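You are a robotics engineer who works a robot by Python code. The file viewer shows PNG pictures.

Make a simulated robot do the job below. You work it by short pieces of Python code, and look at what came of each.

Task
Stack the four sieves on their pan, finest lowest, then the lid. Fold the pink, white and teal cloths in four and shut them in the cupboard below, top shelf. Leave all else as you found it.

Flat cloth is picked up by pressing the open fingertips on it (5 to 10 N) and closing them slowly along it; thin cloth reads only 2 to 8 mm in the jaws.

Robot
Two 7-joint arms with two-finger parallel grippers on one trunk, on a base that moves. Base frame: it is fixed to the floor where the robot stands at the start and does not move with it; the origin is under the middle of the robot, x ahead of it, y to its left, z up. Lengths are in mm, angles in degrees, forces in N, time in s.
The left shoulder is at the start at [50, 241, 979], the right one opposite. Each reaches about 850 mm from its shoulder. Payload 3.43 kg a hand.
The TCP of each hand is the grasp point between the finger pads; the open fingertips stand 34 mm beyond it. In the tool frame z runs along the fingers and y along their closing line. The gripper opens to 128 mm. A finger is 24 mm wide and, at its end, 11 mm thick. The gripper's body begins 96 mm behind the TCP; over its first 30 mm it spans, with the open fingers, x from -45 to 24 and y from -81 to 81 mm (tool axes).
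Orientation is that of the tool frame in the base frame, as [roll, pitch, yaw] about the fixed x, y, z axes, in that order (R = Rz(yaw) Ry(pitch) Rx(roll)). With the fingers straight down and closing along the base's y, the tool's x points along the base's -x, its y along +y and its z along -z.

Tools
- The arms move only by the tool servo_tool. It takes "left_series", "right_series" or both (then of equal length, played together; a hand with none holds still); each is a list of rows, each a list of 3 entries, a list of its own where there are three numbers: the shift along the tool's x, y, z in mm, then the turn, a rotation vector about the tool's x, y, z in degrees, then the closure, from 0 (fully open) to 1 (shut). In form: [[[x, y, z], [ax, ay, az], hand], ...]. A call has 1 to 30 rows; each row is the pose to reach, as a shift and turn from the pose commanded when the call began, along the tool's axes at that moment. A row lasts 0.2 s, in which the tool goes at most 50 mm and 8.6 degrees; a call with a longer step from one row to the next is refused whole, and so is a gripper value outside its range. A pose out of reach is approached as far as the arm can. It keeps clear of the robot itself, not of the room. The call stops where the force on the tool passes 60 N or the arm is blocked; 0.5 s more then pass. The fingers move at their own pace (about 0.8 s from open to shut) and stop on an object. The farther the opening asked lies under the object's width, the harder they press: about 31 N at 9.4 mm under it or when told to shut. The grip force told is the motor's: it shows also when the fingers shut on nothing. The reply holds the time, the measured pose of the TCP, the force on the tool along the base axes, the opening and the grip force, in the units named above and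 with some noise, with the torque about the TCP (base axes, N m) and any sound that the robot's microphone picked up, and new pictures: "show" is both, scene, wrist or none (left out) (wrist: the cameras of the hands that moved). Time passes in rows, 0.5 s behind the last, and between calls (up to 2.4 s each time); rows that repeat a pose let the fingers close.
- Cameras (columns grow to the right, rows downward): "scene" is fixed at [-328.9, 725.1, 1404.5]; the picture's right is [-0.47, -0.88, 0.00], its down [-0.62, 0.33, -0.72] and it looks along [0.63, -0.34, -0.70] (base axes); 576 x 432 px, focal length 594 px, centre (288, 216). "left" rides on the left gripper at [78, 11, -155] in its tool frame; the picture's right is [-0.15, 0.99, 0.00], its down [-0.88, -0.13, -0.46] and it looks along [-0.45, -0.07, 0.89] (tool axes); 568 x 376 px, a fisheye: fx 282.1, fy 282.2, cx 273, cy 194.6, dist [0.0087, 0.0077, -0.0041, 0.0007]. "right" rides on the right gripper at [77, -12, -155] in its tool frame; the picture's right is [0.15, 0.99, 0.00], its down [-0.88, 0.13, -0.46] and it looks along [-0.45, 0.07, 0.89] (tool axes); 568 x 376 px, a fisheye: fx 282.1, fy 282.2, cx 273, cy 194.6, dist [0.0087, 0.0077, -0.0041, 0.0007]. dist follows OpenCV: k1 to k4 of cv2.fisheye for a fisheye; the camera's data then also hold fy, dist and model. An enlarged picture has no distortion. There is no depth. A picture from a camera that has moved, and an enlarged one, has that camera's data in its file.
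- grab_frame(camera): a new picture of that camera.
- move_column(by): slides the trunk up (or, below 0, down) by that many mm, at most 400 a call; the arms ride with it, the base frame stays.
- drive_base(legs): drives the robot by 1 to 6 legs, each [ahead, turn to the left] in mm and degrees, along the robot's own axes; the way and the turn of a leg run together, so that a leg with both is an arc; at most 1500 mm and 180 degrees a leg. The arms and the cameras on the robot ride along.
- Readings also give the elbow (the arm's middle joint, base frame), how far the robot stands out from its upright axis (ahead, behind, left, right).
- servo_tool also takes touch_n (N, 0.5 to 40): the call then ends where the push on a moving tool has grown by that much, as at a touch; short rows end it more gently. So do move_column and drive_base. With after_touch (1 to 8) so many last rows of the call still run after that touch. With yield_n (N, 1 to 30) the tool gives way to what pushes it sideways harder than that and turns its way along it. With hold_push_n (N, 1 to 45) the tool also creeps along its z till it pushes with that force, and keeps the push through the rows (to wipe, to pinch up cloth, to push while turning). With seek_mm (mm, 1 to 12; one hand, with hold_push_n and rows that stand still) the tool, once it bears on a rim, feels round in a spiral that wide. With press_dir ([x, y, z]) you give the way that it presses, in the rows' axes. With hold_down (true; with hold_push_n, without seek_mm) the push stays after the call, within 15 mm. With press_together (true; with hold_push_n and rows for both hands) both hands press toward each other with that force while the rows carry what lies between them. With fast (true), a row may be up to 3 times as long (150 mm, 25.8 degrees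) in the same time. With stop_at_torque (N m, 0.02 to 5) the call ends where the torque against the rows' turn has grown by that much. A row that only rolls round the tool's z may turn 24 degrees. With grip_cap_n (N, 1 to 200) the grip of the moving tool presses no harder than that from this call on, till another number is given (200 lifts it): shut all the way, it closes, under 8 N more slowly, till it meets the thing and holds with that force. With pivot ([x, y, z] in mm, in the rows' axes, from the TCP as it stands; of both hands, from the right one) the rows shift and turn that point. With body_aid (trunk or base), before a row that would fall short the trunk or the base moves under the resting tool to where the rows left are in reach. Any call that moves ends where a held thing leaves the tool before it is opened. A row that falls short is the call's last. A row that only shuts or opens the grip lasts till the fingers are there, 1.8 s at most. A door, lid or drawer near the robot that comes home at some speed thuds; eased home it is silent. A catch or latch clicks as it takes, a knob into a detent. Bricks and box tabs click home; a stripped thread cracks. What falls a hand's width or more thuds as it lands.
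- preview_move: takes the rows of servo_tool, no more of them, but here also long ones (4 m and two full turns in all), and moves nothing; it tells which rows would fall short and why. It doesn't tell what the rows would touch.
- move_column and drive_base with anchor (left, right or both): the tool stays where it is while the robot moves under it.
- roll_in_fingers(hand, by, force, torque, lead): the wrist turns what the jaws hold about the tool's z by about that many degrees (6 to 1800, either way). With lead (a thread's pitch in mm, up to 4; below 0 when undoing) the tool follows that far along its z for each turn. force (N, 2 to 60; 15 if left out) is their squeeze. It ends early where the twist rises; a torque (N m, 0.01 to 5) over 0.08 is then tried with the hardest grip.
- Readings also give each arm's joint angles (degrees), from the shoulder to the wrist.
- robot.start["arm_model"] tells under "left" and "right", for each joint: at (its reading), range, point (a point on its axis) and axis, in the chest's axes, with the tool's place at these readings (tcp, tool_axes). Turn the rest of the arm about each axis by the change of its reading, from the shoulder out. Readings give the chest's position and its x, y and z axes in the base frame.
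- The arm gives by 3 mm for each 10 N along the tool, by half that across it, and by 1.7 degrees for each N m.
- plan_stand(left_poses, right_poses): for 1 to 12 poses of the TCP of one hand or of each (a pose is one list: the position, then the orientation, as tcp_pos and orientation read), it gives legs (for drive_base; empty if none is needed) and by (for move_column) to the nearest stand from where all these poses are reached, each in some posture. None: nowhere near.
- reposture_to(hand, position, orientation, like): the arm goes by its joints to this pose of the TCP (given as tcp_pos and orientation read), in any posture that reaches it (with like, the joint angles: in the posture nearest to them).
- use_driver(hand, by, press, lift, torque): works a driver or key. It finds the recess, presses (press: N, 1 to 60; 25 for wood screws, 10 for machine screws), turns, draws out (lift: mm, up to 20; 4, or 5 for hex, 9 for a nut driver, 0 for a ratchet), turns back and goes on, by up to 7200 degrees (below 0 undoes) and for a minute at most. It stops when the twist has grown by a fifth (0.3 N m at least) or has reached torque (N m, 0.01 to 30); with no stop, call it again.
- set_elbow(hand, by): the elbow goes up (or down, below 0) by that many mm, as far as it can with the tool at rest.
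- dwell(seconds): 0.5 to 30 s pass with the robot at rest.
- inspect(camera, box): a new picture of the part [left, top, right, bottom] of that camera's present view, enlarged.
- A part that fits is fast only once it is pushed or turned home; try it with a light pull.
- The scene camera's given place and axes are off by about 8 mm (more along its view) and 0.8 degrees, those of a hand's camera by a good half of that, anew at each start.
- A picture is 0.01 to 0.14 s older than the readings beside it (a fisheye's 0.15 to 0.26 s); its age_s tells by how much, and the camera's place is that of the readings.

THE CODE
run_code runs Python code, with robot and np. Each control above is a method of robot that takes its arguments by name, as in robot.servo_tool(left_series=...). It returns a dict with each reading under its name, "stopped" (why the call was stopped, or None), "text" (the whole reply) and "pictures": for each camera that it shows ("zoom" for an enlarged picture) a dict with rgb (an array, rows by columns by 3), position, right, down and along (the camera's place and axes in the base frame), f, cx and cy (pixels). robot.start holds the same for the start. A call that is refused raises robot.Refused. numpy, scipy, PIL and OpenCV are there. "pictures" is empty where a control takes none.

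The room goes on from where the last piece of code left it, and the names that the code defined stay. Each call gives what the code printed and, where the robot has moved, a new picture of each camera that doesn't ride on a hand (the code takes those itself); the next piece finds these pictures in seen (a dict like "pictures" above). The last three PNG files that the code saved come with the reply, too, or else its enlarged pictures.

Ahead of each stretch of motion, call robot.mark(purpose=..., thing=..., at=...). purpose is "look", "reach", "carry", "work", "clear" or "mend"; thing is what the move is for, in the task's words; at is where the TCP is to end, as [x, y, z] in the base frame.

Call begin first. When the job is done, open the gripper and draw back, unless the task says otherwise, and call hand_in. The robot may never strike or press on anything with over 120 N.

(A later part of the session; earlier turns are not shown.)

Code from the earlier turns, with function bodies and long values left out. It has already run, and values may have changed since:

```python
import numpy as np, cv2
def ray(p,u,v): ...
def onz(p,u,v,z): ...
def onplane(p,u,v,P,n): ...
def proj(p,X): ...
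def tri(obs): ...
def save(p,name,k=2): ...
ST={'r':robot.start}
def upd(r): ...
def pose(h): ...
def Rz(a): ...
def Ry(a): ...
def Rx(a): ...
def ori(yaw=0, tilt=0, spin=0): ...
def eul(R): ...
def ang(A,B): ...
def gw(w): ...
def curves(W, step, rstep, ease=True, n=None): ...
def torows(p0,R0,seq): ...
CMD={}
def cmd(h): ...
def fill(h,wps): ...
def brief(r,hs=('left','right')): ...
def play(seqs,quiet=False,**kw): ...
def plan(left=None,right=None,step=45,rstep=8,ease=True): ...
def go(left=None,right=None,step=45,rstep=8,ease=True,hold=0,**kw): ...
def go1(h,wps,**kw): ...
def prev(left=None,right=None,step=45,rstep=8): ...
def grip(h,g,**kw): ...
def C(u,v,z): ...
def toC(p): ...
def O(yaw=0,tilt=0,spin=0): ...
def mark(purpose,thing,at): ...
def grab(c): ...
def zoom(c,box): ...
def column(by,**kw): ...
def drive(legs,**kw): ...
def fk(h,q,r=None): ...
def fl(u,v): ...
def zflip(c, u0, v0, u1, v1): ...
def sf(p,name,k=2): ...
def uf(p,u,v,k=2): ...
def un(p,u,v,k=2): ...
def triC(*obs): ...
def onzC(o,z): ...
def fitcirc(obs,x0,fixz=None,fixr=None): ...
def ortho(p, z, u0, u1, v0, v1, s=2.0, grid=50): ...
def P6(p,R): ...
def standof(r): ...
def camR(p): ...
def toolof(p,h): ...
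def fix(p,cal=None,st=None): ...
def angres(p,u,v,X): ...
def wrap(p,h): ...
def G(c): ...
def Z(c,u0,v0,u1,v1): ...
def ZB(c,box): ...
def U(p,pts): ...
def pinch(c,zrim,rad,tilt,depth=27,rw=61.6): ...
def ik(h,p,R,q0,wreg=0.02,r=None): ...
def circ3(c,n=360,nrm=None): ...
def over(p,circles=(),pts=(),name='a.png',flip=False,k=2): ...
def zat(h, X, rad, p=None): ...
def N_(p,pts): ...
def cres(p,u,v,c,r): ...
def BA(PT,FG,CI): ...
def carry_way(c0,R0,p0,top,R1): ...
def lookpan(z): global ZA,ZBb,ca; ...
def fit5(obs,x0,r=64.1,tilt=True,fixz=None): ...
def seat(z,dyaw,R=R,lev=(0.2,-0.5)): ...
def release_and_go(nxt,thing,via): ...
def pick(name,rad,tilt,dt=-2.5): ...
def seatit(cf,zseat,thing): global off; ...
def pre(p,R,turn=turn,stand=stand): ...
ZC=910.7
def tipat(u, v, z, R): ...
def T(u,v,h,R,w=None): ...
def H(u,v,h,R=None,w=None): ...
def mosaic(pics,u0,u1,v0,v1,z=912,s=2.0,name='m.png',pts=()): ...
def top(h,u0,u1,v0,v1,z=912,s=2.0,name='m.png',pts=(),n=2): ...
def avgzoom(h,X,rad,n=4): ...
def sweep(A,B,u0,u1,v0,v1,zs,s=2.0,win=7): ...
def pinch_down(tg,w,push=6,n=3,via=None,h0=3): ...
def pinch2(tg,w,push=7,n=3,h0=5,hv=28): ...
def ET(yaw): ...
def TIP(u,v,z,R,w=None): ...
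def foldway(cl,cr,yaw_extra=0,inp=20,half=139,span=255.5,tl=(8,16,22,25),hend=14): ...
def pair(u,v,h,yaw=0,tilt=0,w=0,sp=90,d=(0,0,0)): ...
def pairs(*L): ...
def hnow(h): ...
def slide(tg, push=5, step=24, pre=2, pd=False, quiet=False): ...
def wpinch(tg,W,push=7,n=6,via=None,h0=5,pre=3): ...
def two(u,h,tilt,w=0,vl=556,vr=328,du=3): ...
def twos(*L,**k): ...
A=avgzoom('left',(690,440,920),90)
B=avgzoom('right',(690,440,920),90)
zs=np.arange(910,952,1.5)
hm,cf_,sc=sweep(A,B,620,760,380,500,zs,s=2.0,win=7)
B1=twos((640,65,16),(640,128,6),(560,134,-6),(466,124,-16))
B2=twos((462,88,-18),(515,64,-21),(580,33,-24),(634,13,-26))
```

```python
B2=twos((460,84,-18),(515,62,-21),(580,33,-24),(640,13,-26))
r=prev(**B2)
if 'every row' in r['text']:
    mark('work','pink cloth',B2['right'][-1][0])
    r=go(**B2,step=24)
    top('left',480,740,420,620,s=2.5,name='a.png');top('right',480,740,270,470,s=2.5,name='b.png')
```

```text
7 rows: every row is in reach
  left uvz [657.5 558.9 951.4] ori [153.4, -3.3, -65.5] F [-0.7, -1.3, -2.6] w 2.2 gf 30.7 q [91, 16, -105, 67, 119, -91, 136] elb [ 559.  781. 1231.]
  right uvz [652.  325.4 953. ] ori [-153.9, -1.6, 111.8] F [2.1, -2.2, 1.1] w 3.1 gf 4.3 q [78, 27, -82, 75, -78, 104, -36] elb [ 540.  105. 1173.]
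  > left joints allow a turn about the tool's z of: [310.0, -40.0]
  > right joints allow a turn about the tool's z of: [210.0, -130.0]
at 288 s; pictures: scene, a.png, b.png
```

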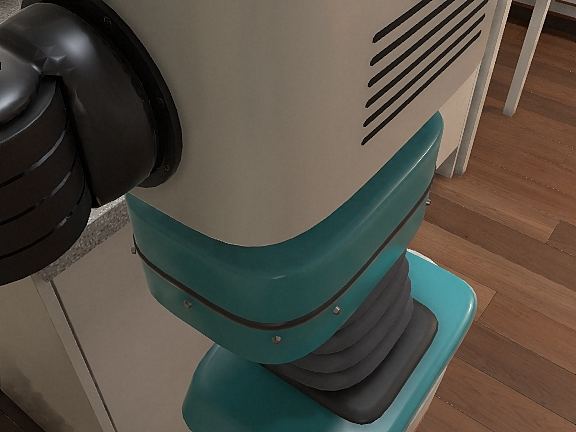

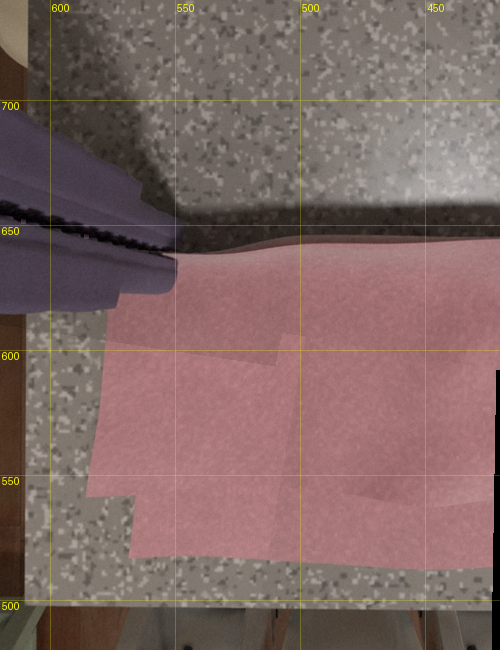

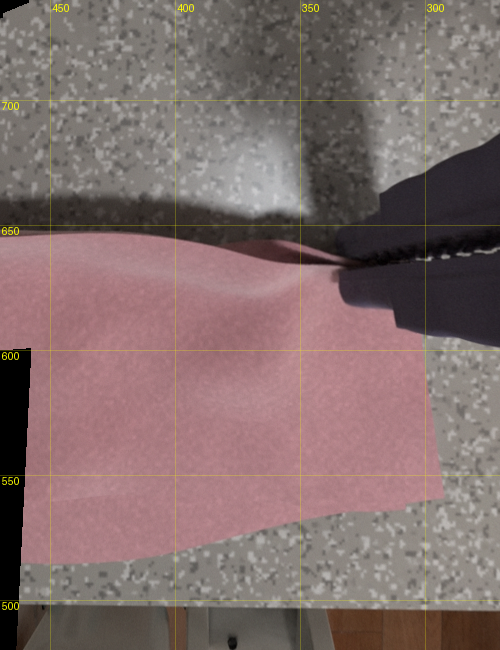

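```python
PW=twos((642,15,-25,22),(662,36,-17,28),(665,75,-8,34))
PW['left'].append(H(640,545,110,O(-60,4,130),40));PW['right'].append(H(640,350,110,O(0,0,-125),60))
r=prev(**PW)
if 'every row' in r['text']:
    mark('clear','pink cloth',PW['right'][-1][0])
    S=plan(PW['left'][1:],PW['right'][1:],step=28)
    for h in S: S[h]=[PW[h][0]]*2+[(p,R,min(g,gw(22))) for p,R,g in S[h]]
    r=play(S)
    top('left',480,740,270,620,s=2.5,name='a.png');top('right',480,740,270,620,s=2.5,name='b.png')
```

```text
8 rows: every row is in reach
  left uvz [ 639.2  547.9 1051.8] ori [-177.6, -2.5, -85.0] F [-0.6, 0.4, -3.3] w 39.1 gf 0.1 q [110, 27, -103, 103, 106, -79, 142] elb [ 525.  839. 1321.]
  right uvz [ 641.3  349.7 1053.4] ori [-180.0, 0.3, 79.9] F [4.0, -1.7, 0.9] w 60.1 gf 0.1 q [91, 33, -80, 104, -86, 100, 17] elb [ 531.   77. 1238.]
  > left joints allow a turn about the tool's z of: [310.0, -30.0]
  > right joints allow a turn about the tool's z of: [150.0, -180.0]
at 292 s; pictures: scene, a.png, b.png
```

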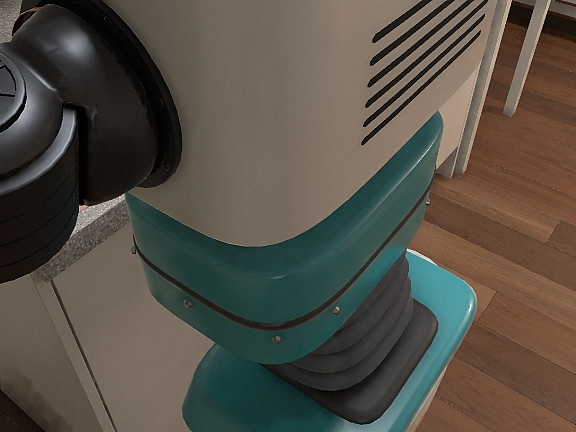

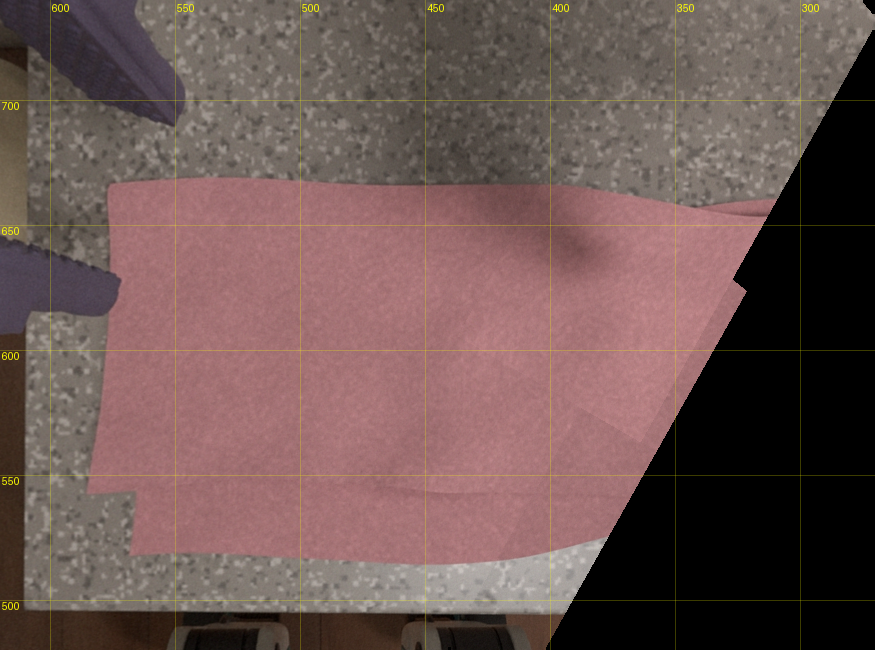

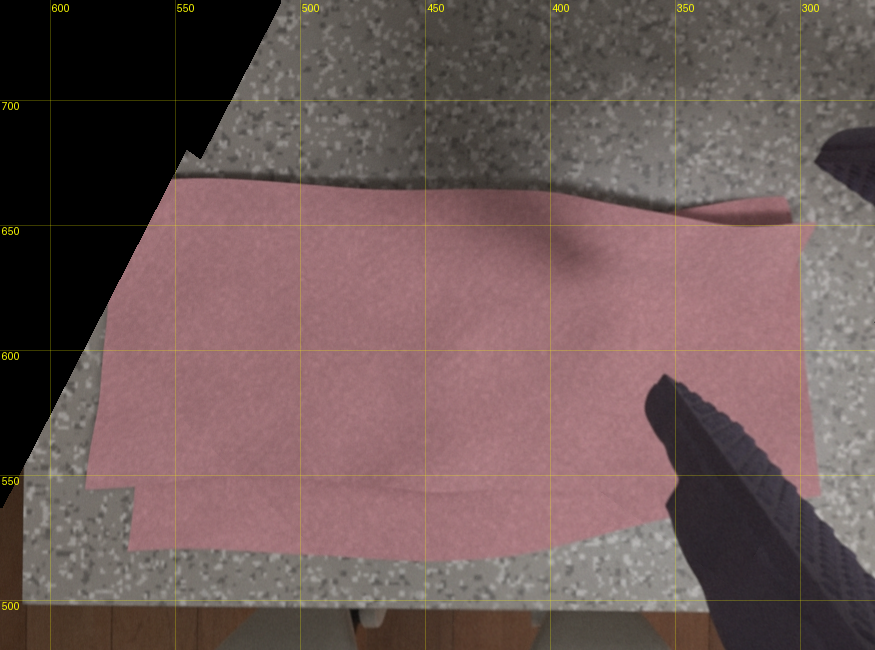

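```python
Za=zat('right',(600,310,915),85);Zb=zat('left',(560,565,915),70)
save(Za,'a.png',2);save(Zb,'b.png',2);save(G('right'),'c.png',2)
```

```text
at 292 s; pictures: a.png, b.png, c.png
```

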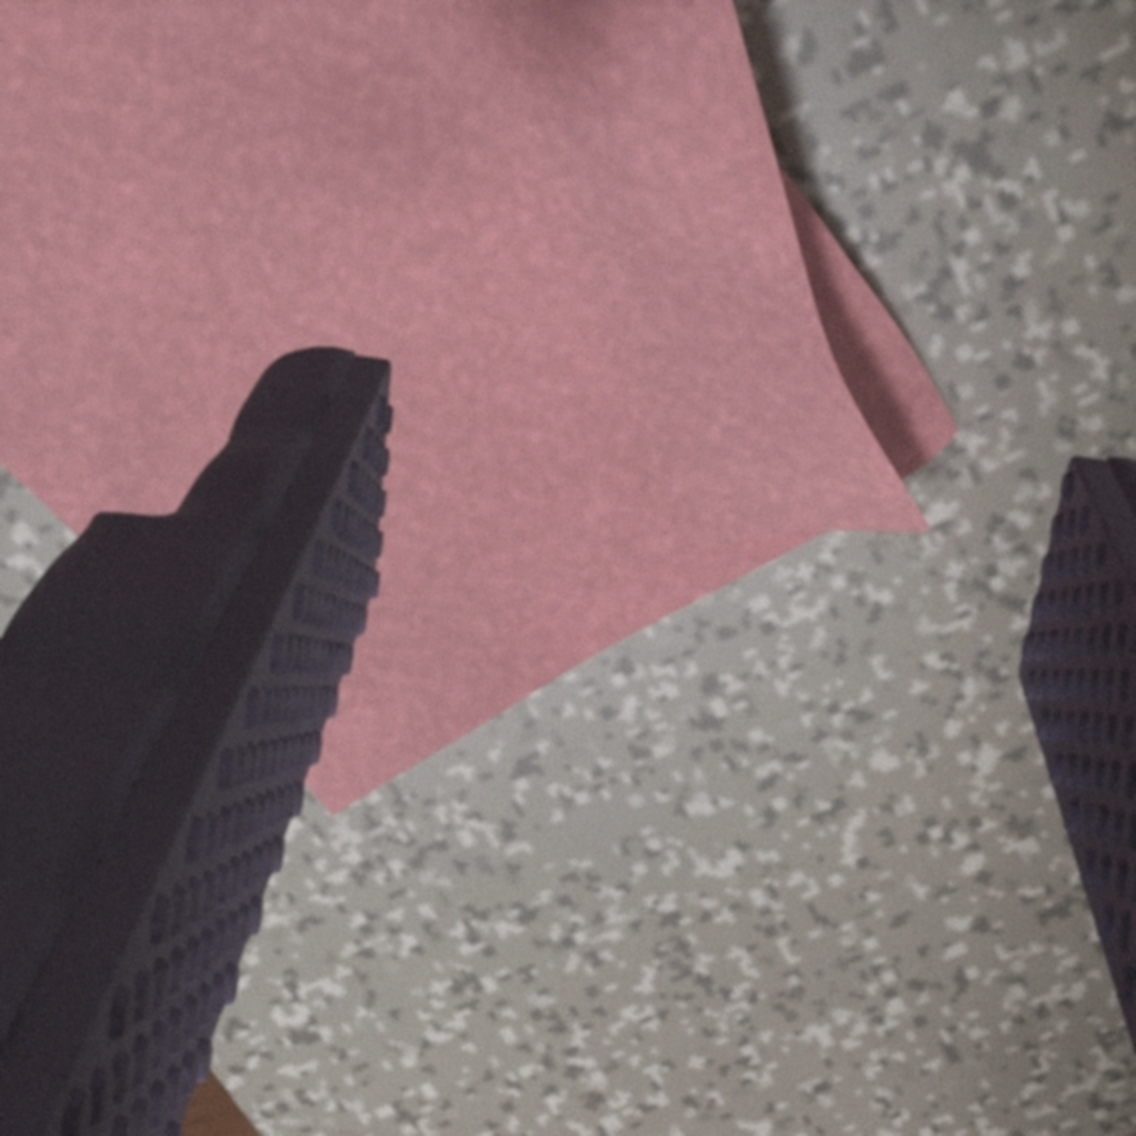

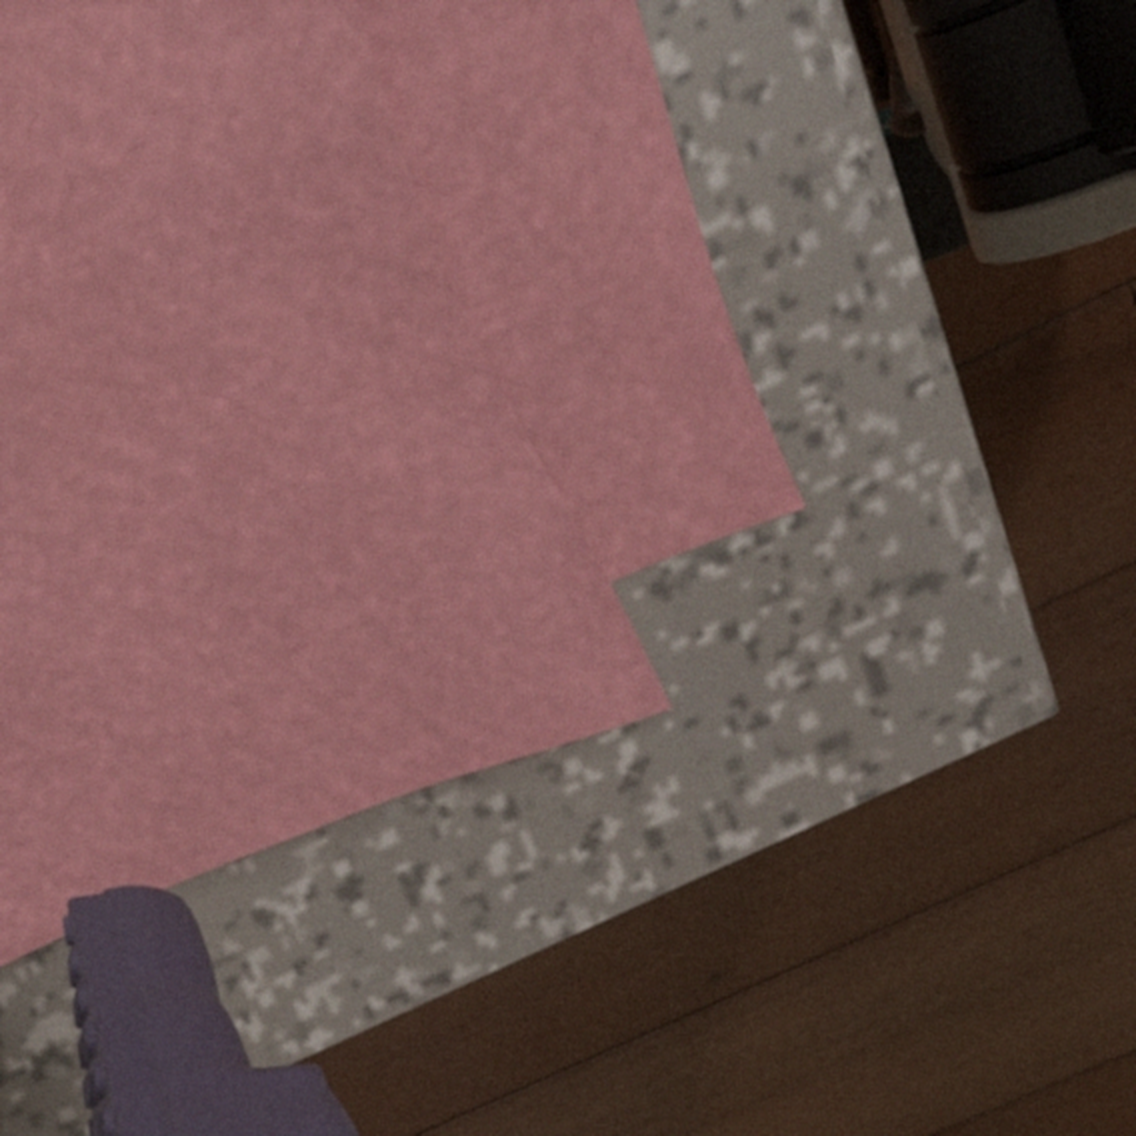

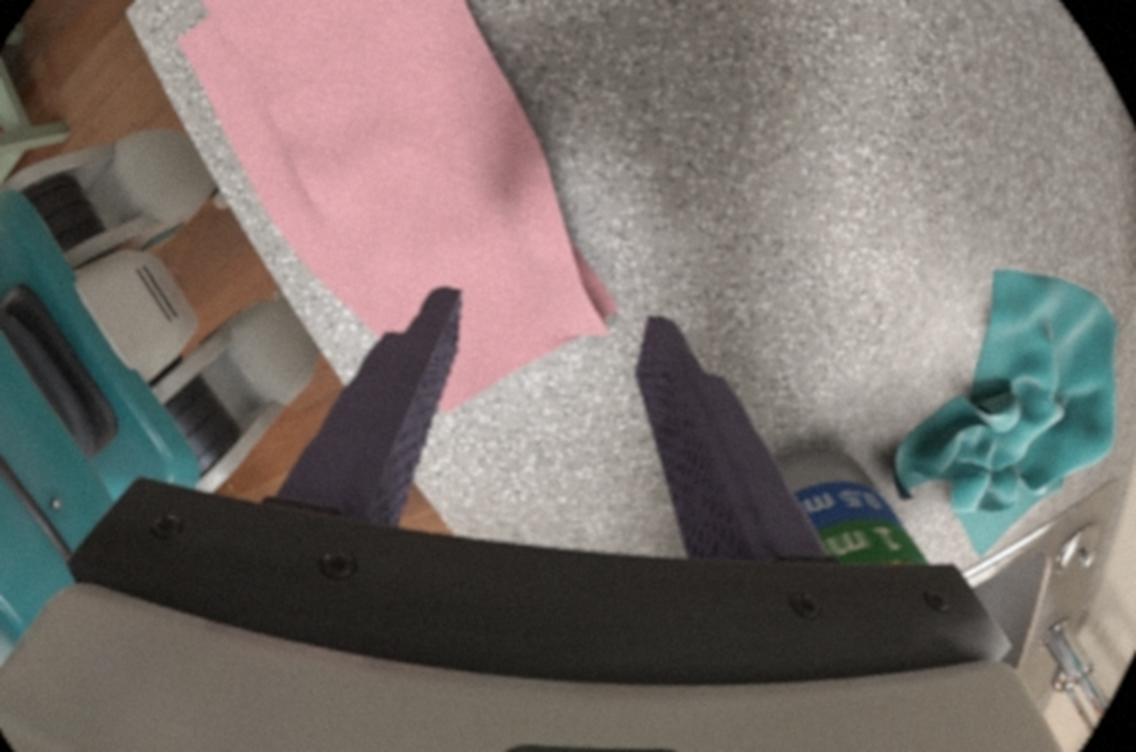

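```python
RLi=O(-90,3,180);RRi=O(90,3,-180)
kw_=dict(vl=577,vr=325,du=0)
P0=twos((577,26,0,36),(577,4,0,36),**kw_)
A1=twos((585,40,0),(640,130,6),(730,225,14),(835,250,20),**kw_)
A2=twos((790,205,20),(700,125,18),(615,50,15),(565,12,12),**kw_)
r=prev(left=P0['left']+A1['left']+A2['left'],right=P0['right']+A1['right']+A2['right'])
```

```text
23 rows: every row is in reach
at 292 s; pictures: scene
```

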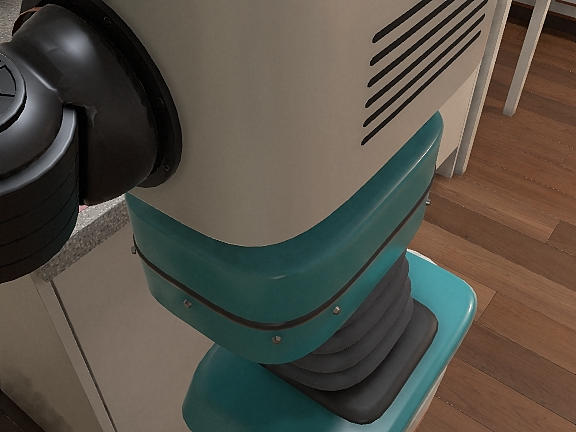

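```python
mark('mend','pink cloth',P0['right'][-1][0])
r=wpinch({'left':(576,576,RLi),'right':(576,326,RRi)},35,n=3,h0=4,push=6,via={'left':[H(590,572,60,RLi,35)],'right':[H(590,330,60,RRi,35)]})
kw_=dict(vl=576,vr=326,du=0)
A0=twos((577,12,0),(590,62,2),**kw_)
S=plan(**A0,step=25)
for h in S: S[h]=[A0[h][0]]*2+S[h][1:]
r=play(S)
save(G('left'),'a.png',2);save(G('right'),'b.png',2)
```

```text
left uvz [575.5 577.7 945.8] ori [179.6, -2.8, -64.9] F [-0.7, -1.5, 7.4] w 2.8 gf 3.8 q [103, 33, -113, 118, 92, -67, 172] elb [ 520.  867. 1281.]
  right uvz [575.8 323.5 946.2] ori [-180.0, -2.5, 115.1] F [2.1, -0.9, 5.1] w 0.9 gf 0.1 q [77, 45, -85, 122, -99, 88, -13] elb [ 490.   25. 1179.]
  > left joints allow a turn about the tool's z of: [340.0, 0.0]
  > right joints allow a turn about the tool's z of: [190.0, -160.0]
  left uvz [ 588.9  579.2 1003.8] ori [-178.3, -3.0, -65.0] F [-0.9, 0.2, -4.8] w 1.9 gf 31.3 q [108, 34, -108, 118, 99, -73, 169] elb [ 508.  875. 1307.]
  right uvz [ 589.7  324.4 1006.5] ori [178.4, -3.1, 114.8] F [2.5, -1.9, 1.7] w 0.6 gf 0.0 q [83, 44, -80, 121, -91, 93, -13] elb [ 495.   26. 1205.]
  > left joints allow a turn about the tool's z of: [340.0, 0.0]
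  > right joints allow a turn about the tool's z of: [180.0, -150.0]
at 303 s; pictures: scene, a.png, b.png
```

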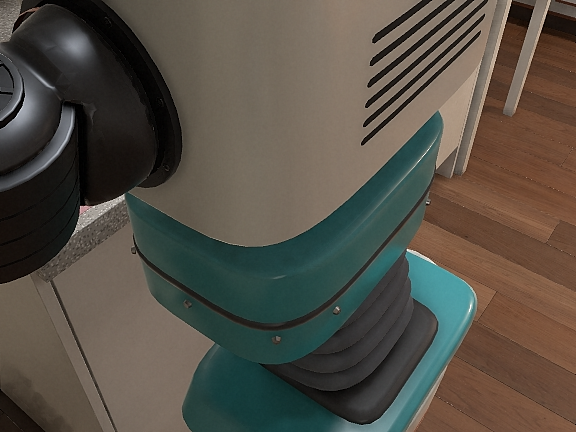

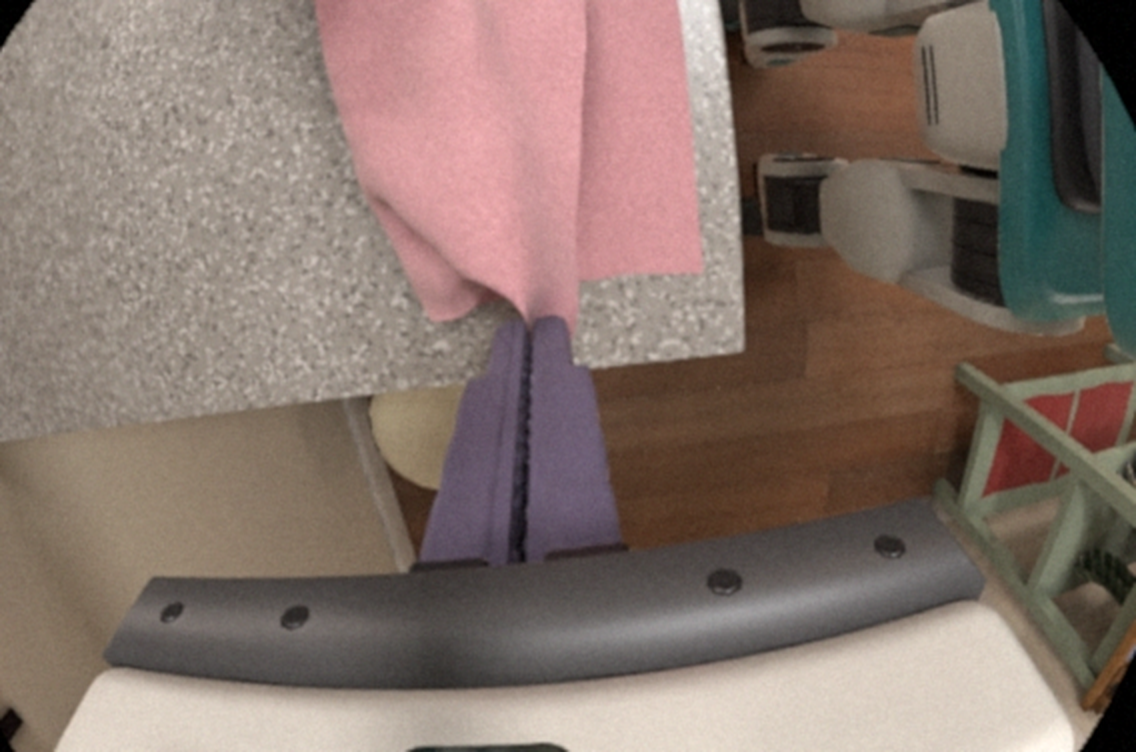

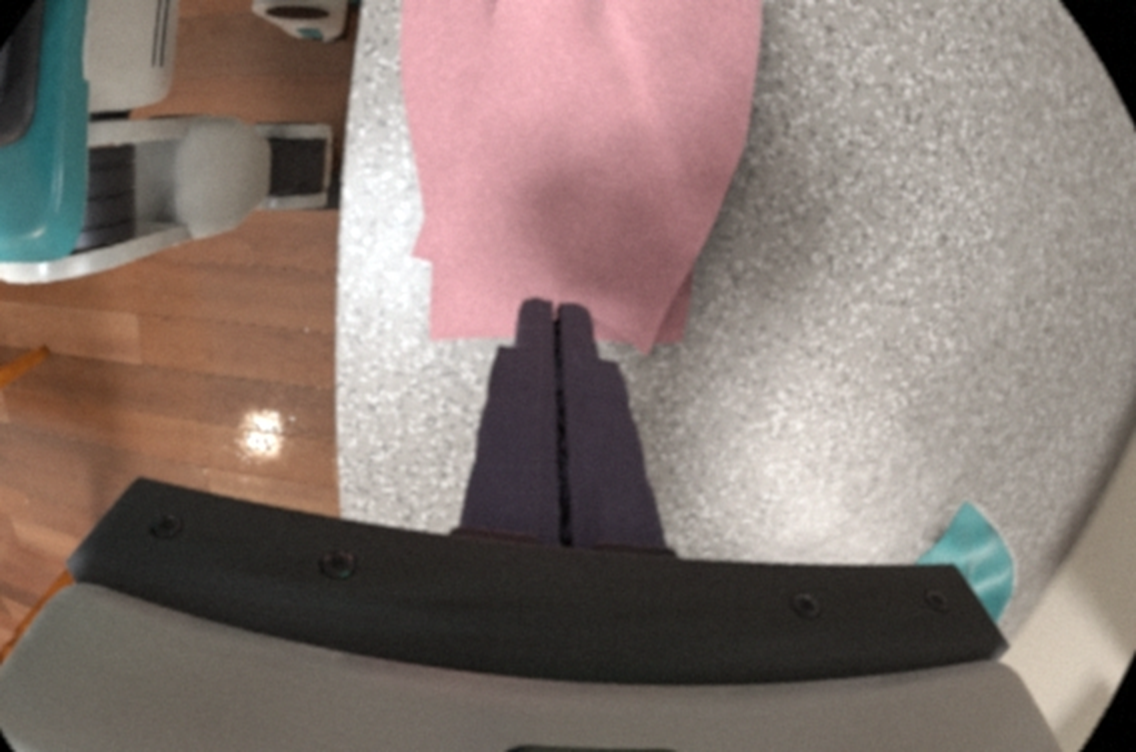

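```python
top('right',490,700,270,480,s=3.5,name='a.png');Za=zat('right',(550,370,915),75);save(Za,'b.png',2)
```

```text
at 303 s; pictures: a.png, b.png
```

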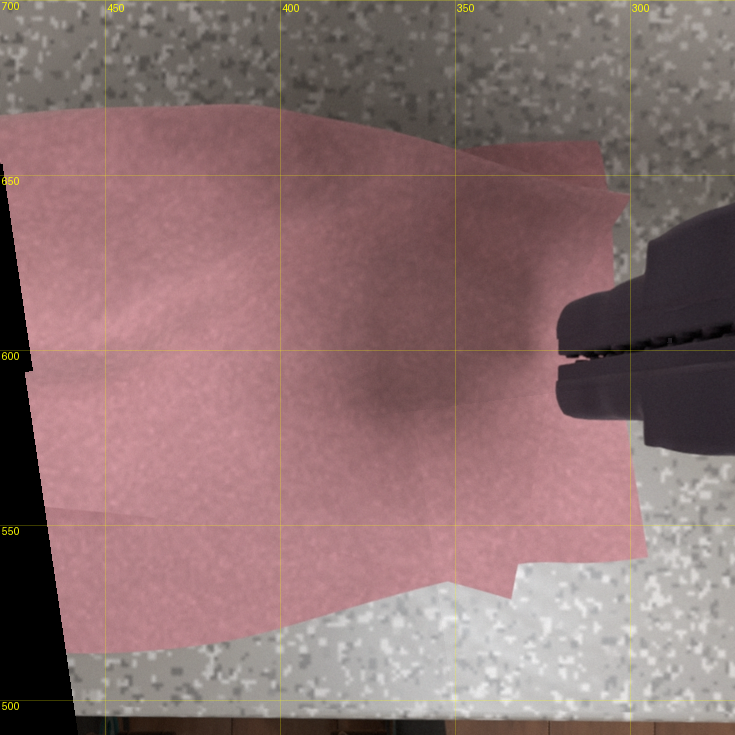

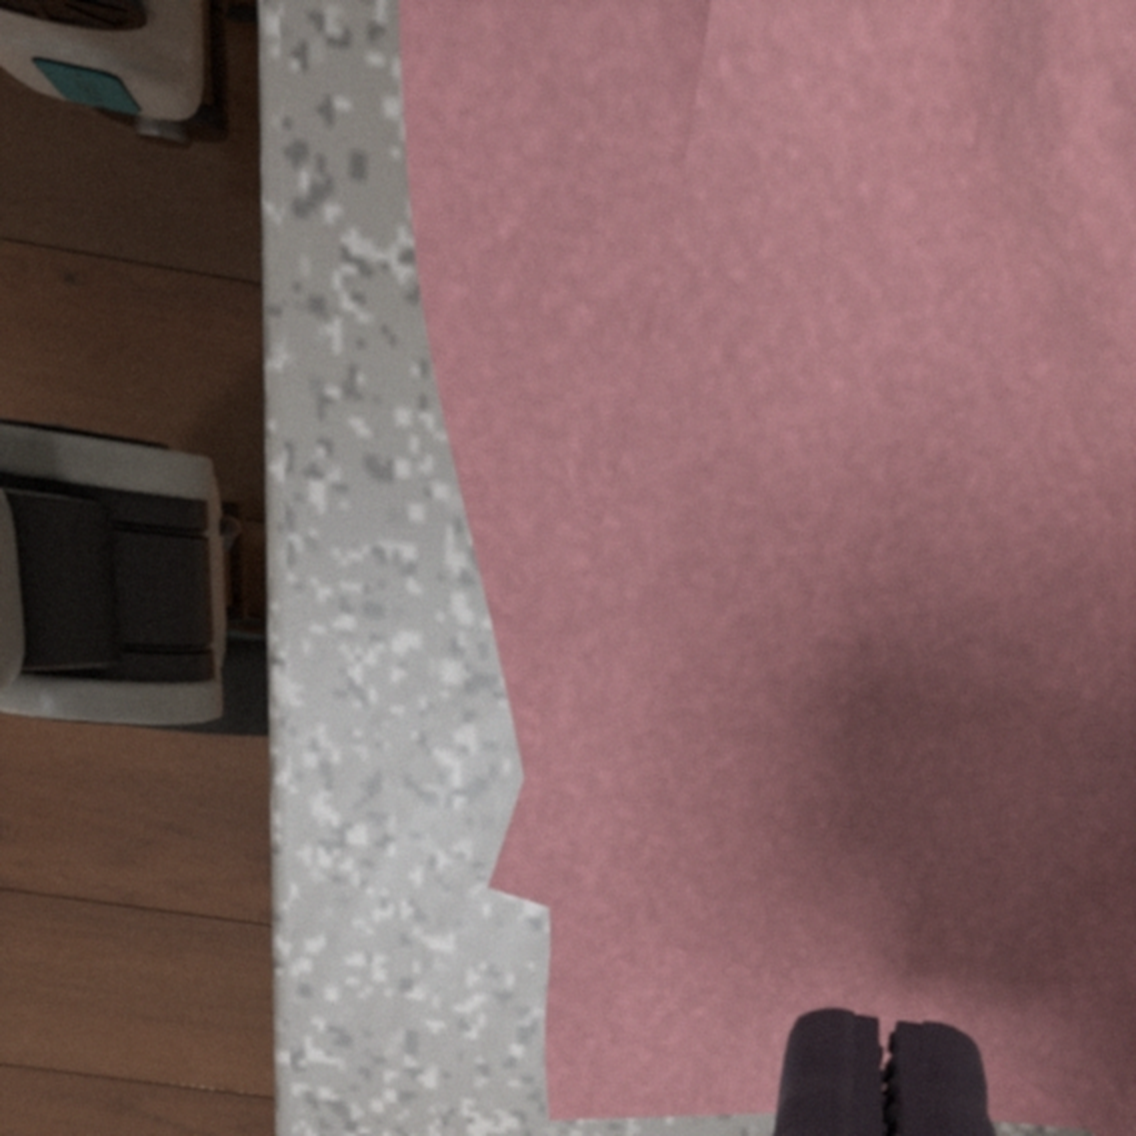

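```python
def wpinch(tg,W,push=7,n=3,via=None,h0=4,pre=2,wend=7):
    go(**{h:(via[h] if via else [])+[H(u,v,26,R,W),H(u,v,h0,R,W)] for h,(u,v,R) in tg.items()},step=30,quiet=True)
    S={h:[(*cmd(h),gw(W))]*pre+[(*cmd(h),gw(W+(wend-W)*(i+1)/n)) for i in range(n)] for h in tg}
    r=play(S,hold_push_n=push,quiet=True)
    print([(h,r[h+'_gripper_width'],r[h+'_finger_force'],r[h+'_wrist_force']) for h in tg],r['time'])
    for h in tg:
        p,R=pose(h);CMD[h]=(p+R[:,2]*0.15*push,R)
    return play({h:[(*cmd(h),1.0)] for h in tg})
Rq=O(78,3,-180)
mark('mend','pink cloth',H(566,341,3,Rq)[0])
r=wpinch({'right':(566,341,Rq)},38,push=6,n=2)
save(G('right'),'b.png',2)
```

```text
[('right', 6.8, 0.9, [2.4, -0.9, 6.2])] 310.2
  right uvz [566.6 339.8 946.5] ori [-179.9, -3.3, 102.9] F [3.5, -1.3, 7.0] w 2.2 gf 26.0 q [76, 43, -84, 123, -100, 89, 2] elb [ 496.   34. 1174.]
  > right joints allow a turn about the tool's z of: [170.0, -170.0]
at 311 s; pictures: scene, b.png
```

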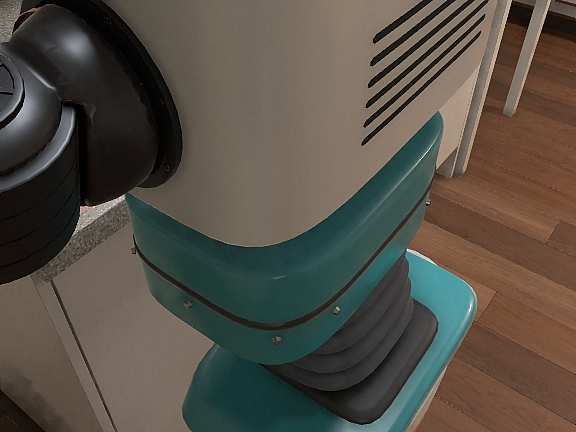

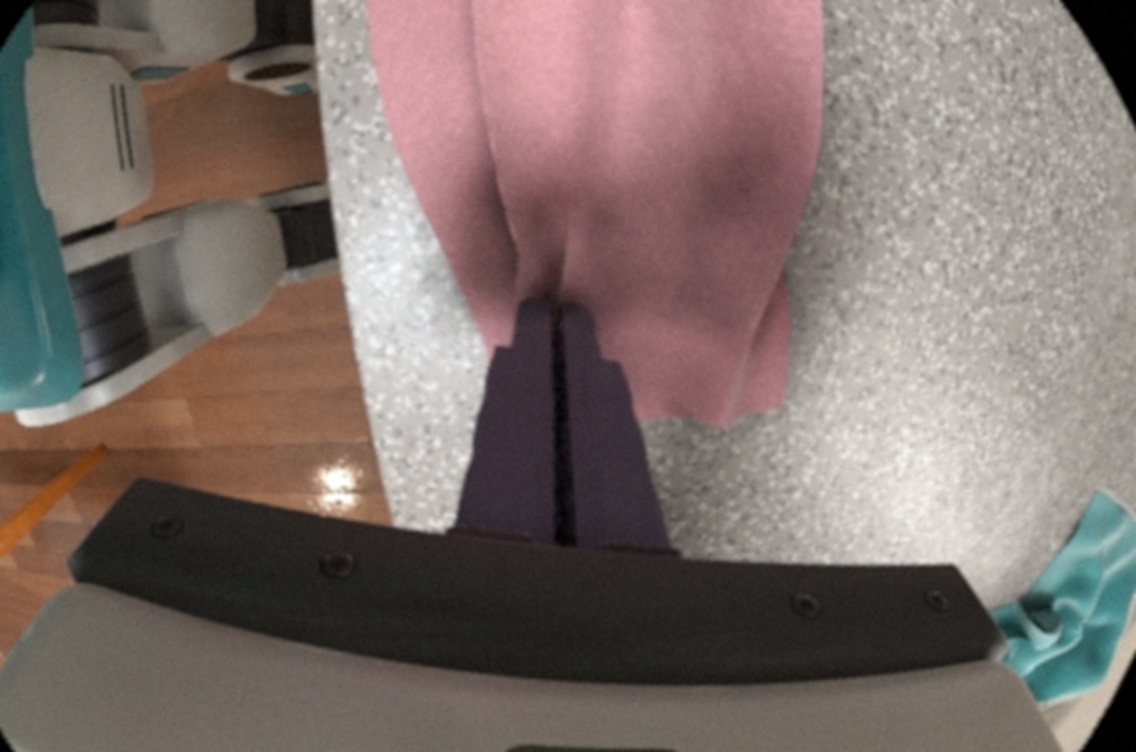

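```python
kw_=dict(vl=574,vr=326,du=0)
A1=twos((640,130,6),(730,225,14),(835,252,20),**kw_)
A1['left']=[H(594,575,70,RLi,0)]+A1['left'];A1['right']=[H(580,335,55,Rq,0)]+A1['right']
mark('mend','pink cloth',A1['right'][-1][0])
r=go(**A1,step=34)
save(G('left'),'a.png',2);save(G('right'),'b.png',2)
```

```text
left uvz [ 824.1  577.3 1191.1] ori [-159.9, -2.8, -66.1] F [0.0, -1.2, -3.5] w 1.9 gf 31.1 q [117, 18, -101, 65, 101, -82, 135] elb [ 526.  791. 1360.]
  right uvz [ 823.8  323.2 1193.5] ori [160.1, -2.7, 116.1] F [1.9, -1.7, 2.8] w 2.2 gf 26.2 q [104, 24, -77, 69, -96, 95, -46] elb [ 541.  119. 1304.]
  > left joints allow a turn about the tool's z of: [300.0, -40.0]
  > right joints allow a turn about the tool's z of: [220.0, -120.0]
at 315 s; pictures: scene, a.png, b.png
```

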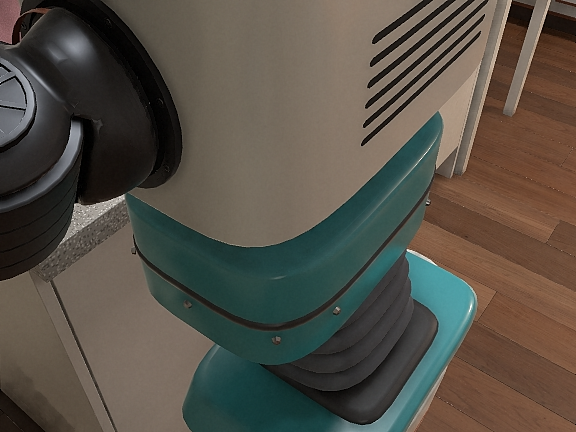

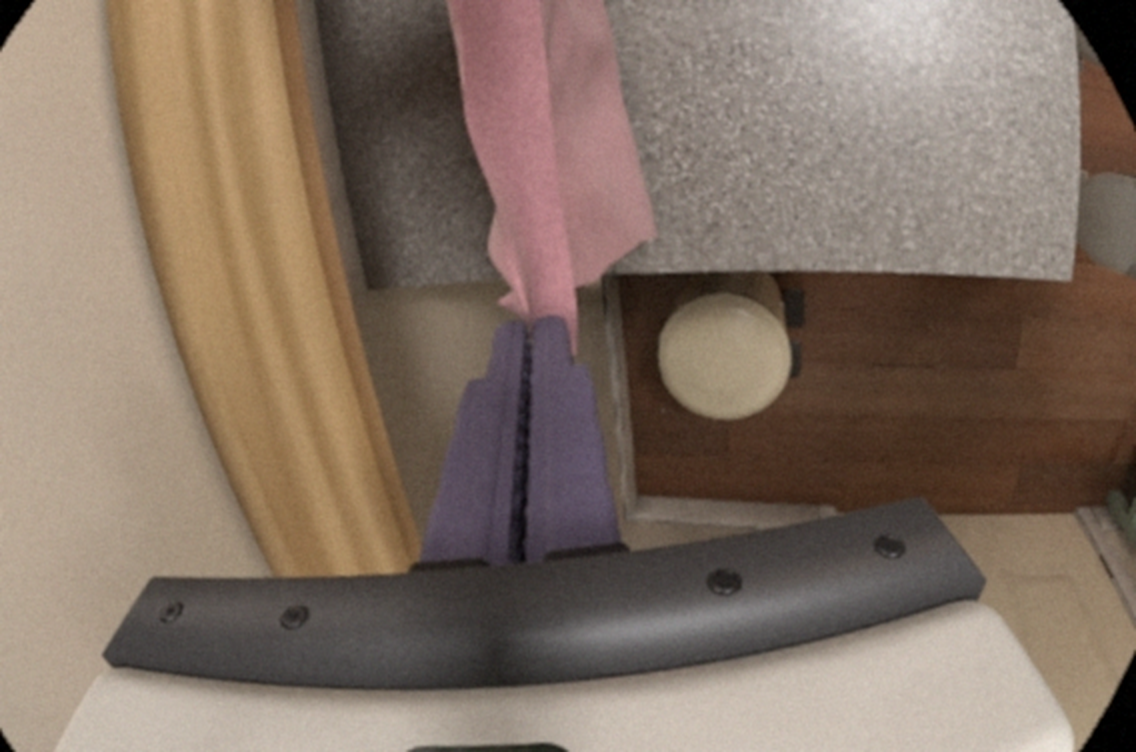

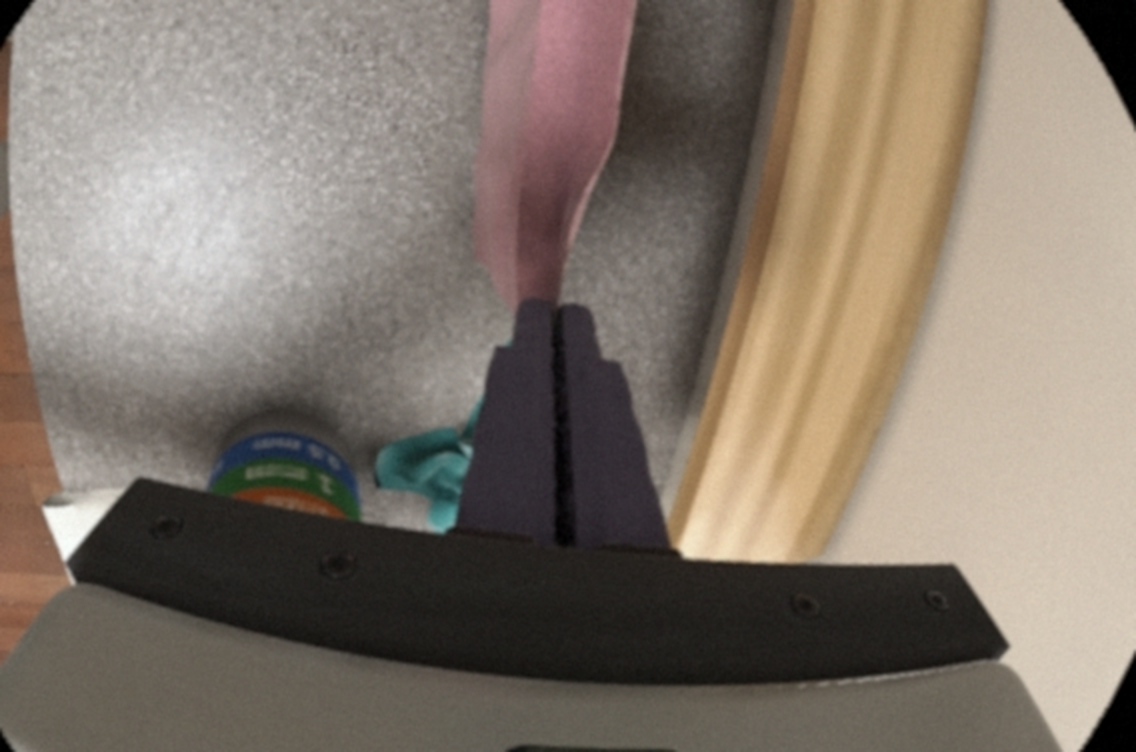

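```python
pl=G('left');print(onzC(un(pl,652,240),912),onzC(un(pl,652,240),930))
Za=zat('left',(810,470,930),150);Zb=zat('right',(810,430,930),150);save(Za,'a.png',2);save(Zb,'b.png',2)
```

```text
[837.8 581.9 912. ] [834.3 578.7 930. ]
at 316 s; pictures: a.png, b.png
```

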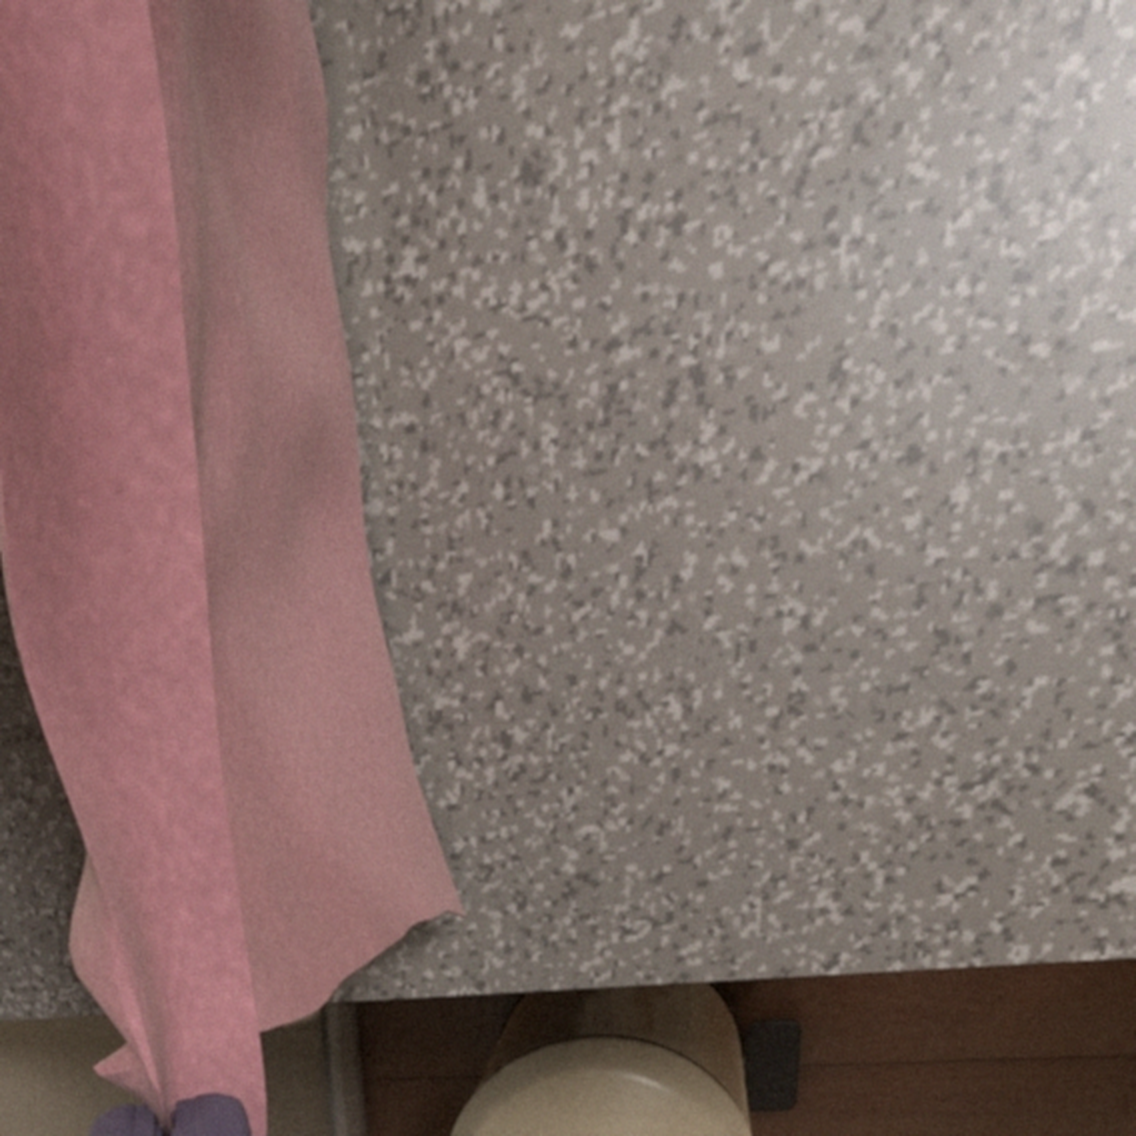

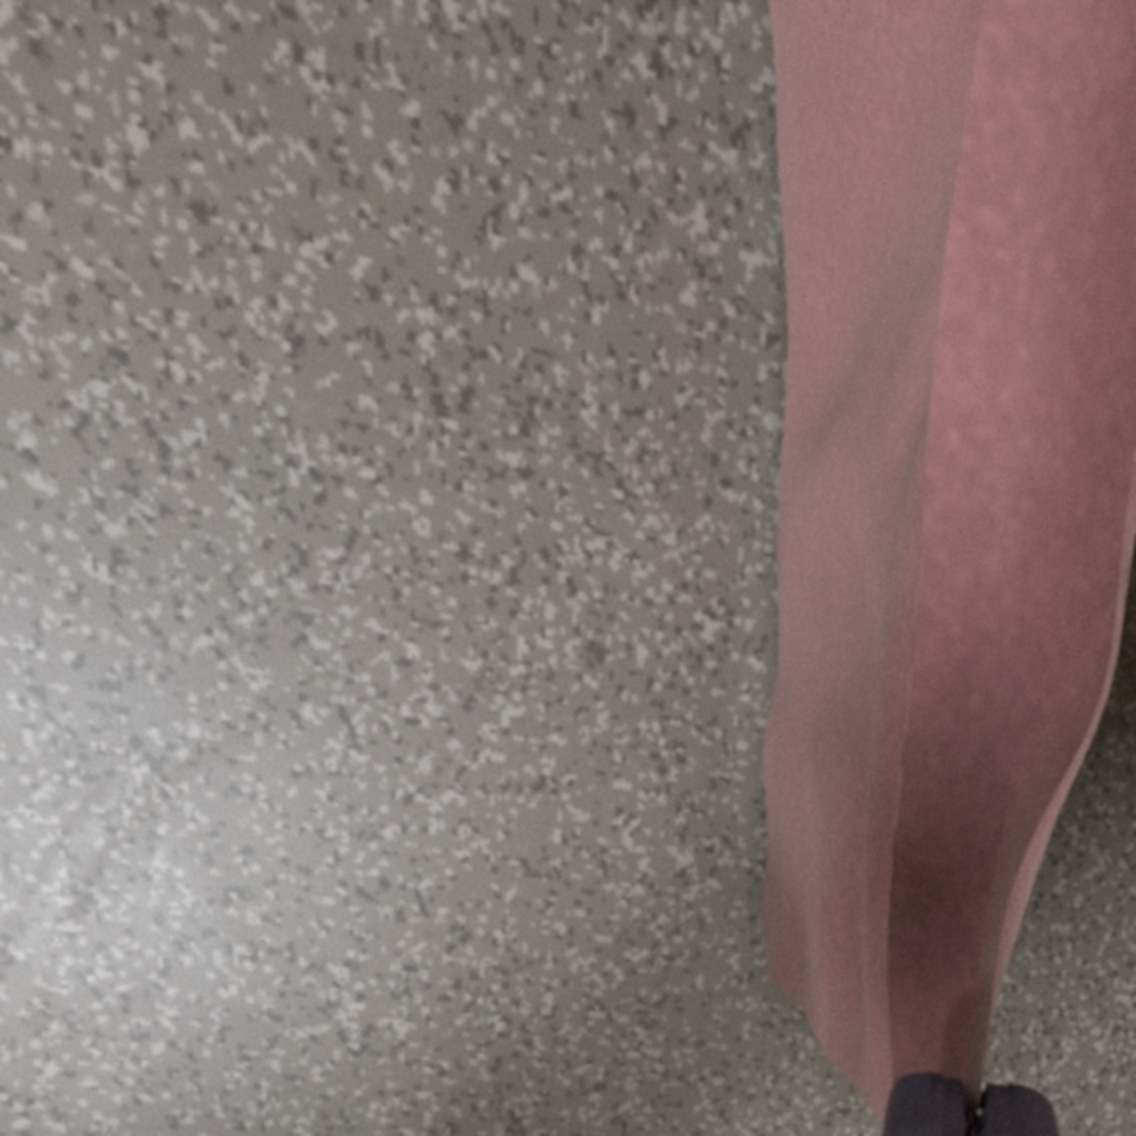

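```python
A2=twos((790,226,19),(735,185,16),(672,122,12),(612,58,6),(578,24,1),(584,4,0),**kw_)
r=prev(**A2)
if 'every row' in r['text']:
    mark('work','pink cloth',A2['right'][-1][0])
    r=go(**A2,step=26)
    top('left',490,860,420,620,s=2.2,name='a.png');top('right',490,860,270,470,s=2.2,name='b.png')
```

```text
10 rows: every row is in reach
  left uvz [584.  576.9 946.4] ori [-180.0, -3.1, -65.0] F [-2.5, 0.7, 0.5] w 1.9 gf 31.1 q [107, 31, -118, 117, 95, -63, 170] elb [ 521.  859. 1300.]
  right uvz [583.5 324.2 946.9] ori [-180.0, -3.0, 114.8] F [1.2, -1.9, 2.4] w 2.2 gf 26.4 q [80, 45, -87, 120, -97, 86, -13] elb [ 492.   26. 1189.]
  > left joints allow a turn about the tool's z of: [340.0, 0.0]
  > right joints allow a turn about the tool's z of: [190.0, -150.0]
at 320 s; pictures: scene, a.png, b.png
```

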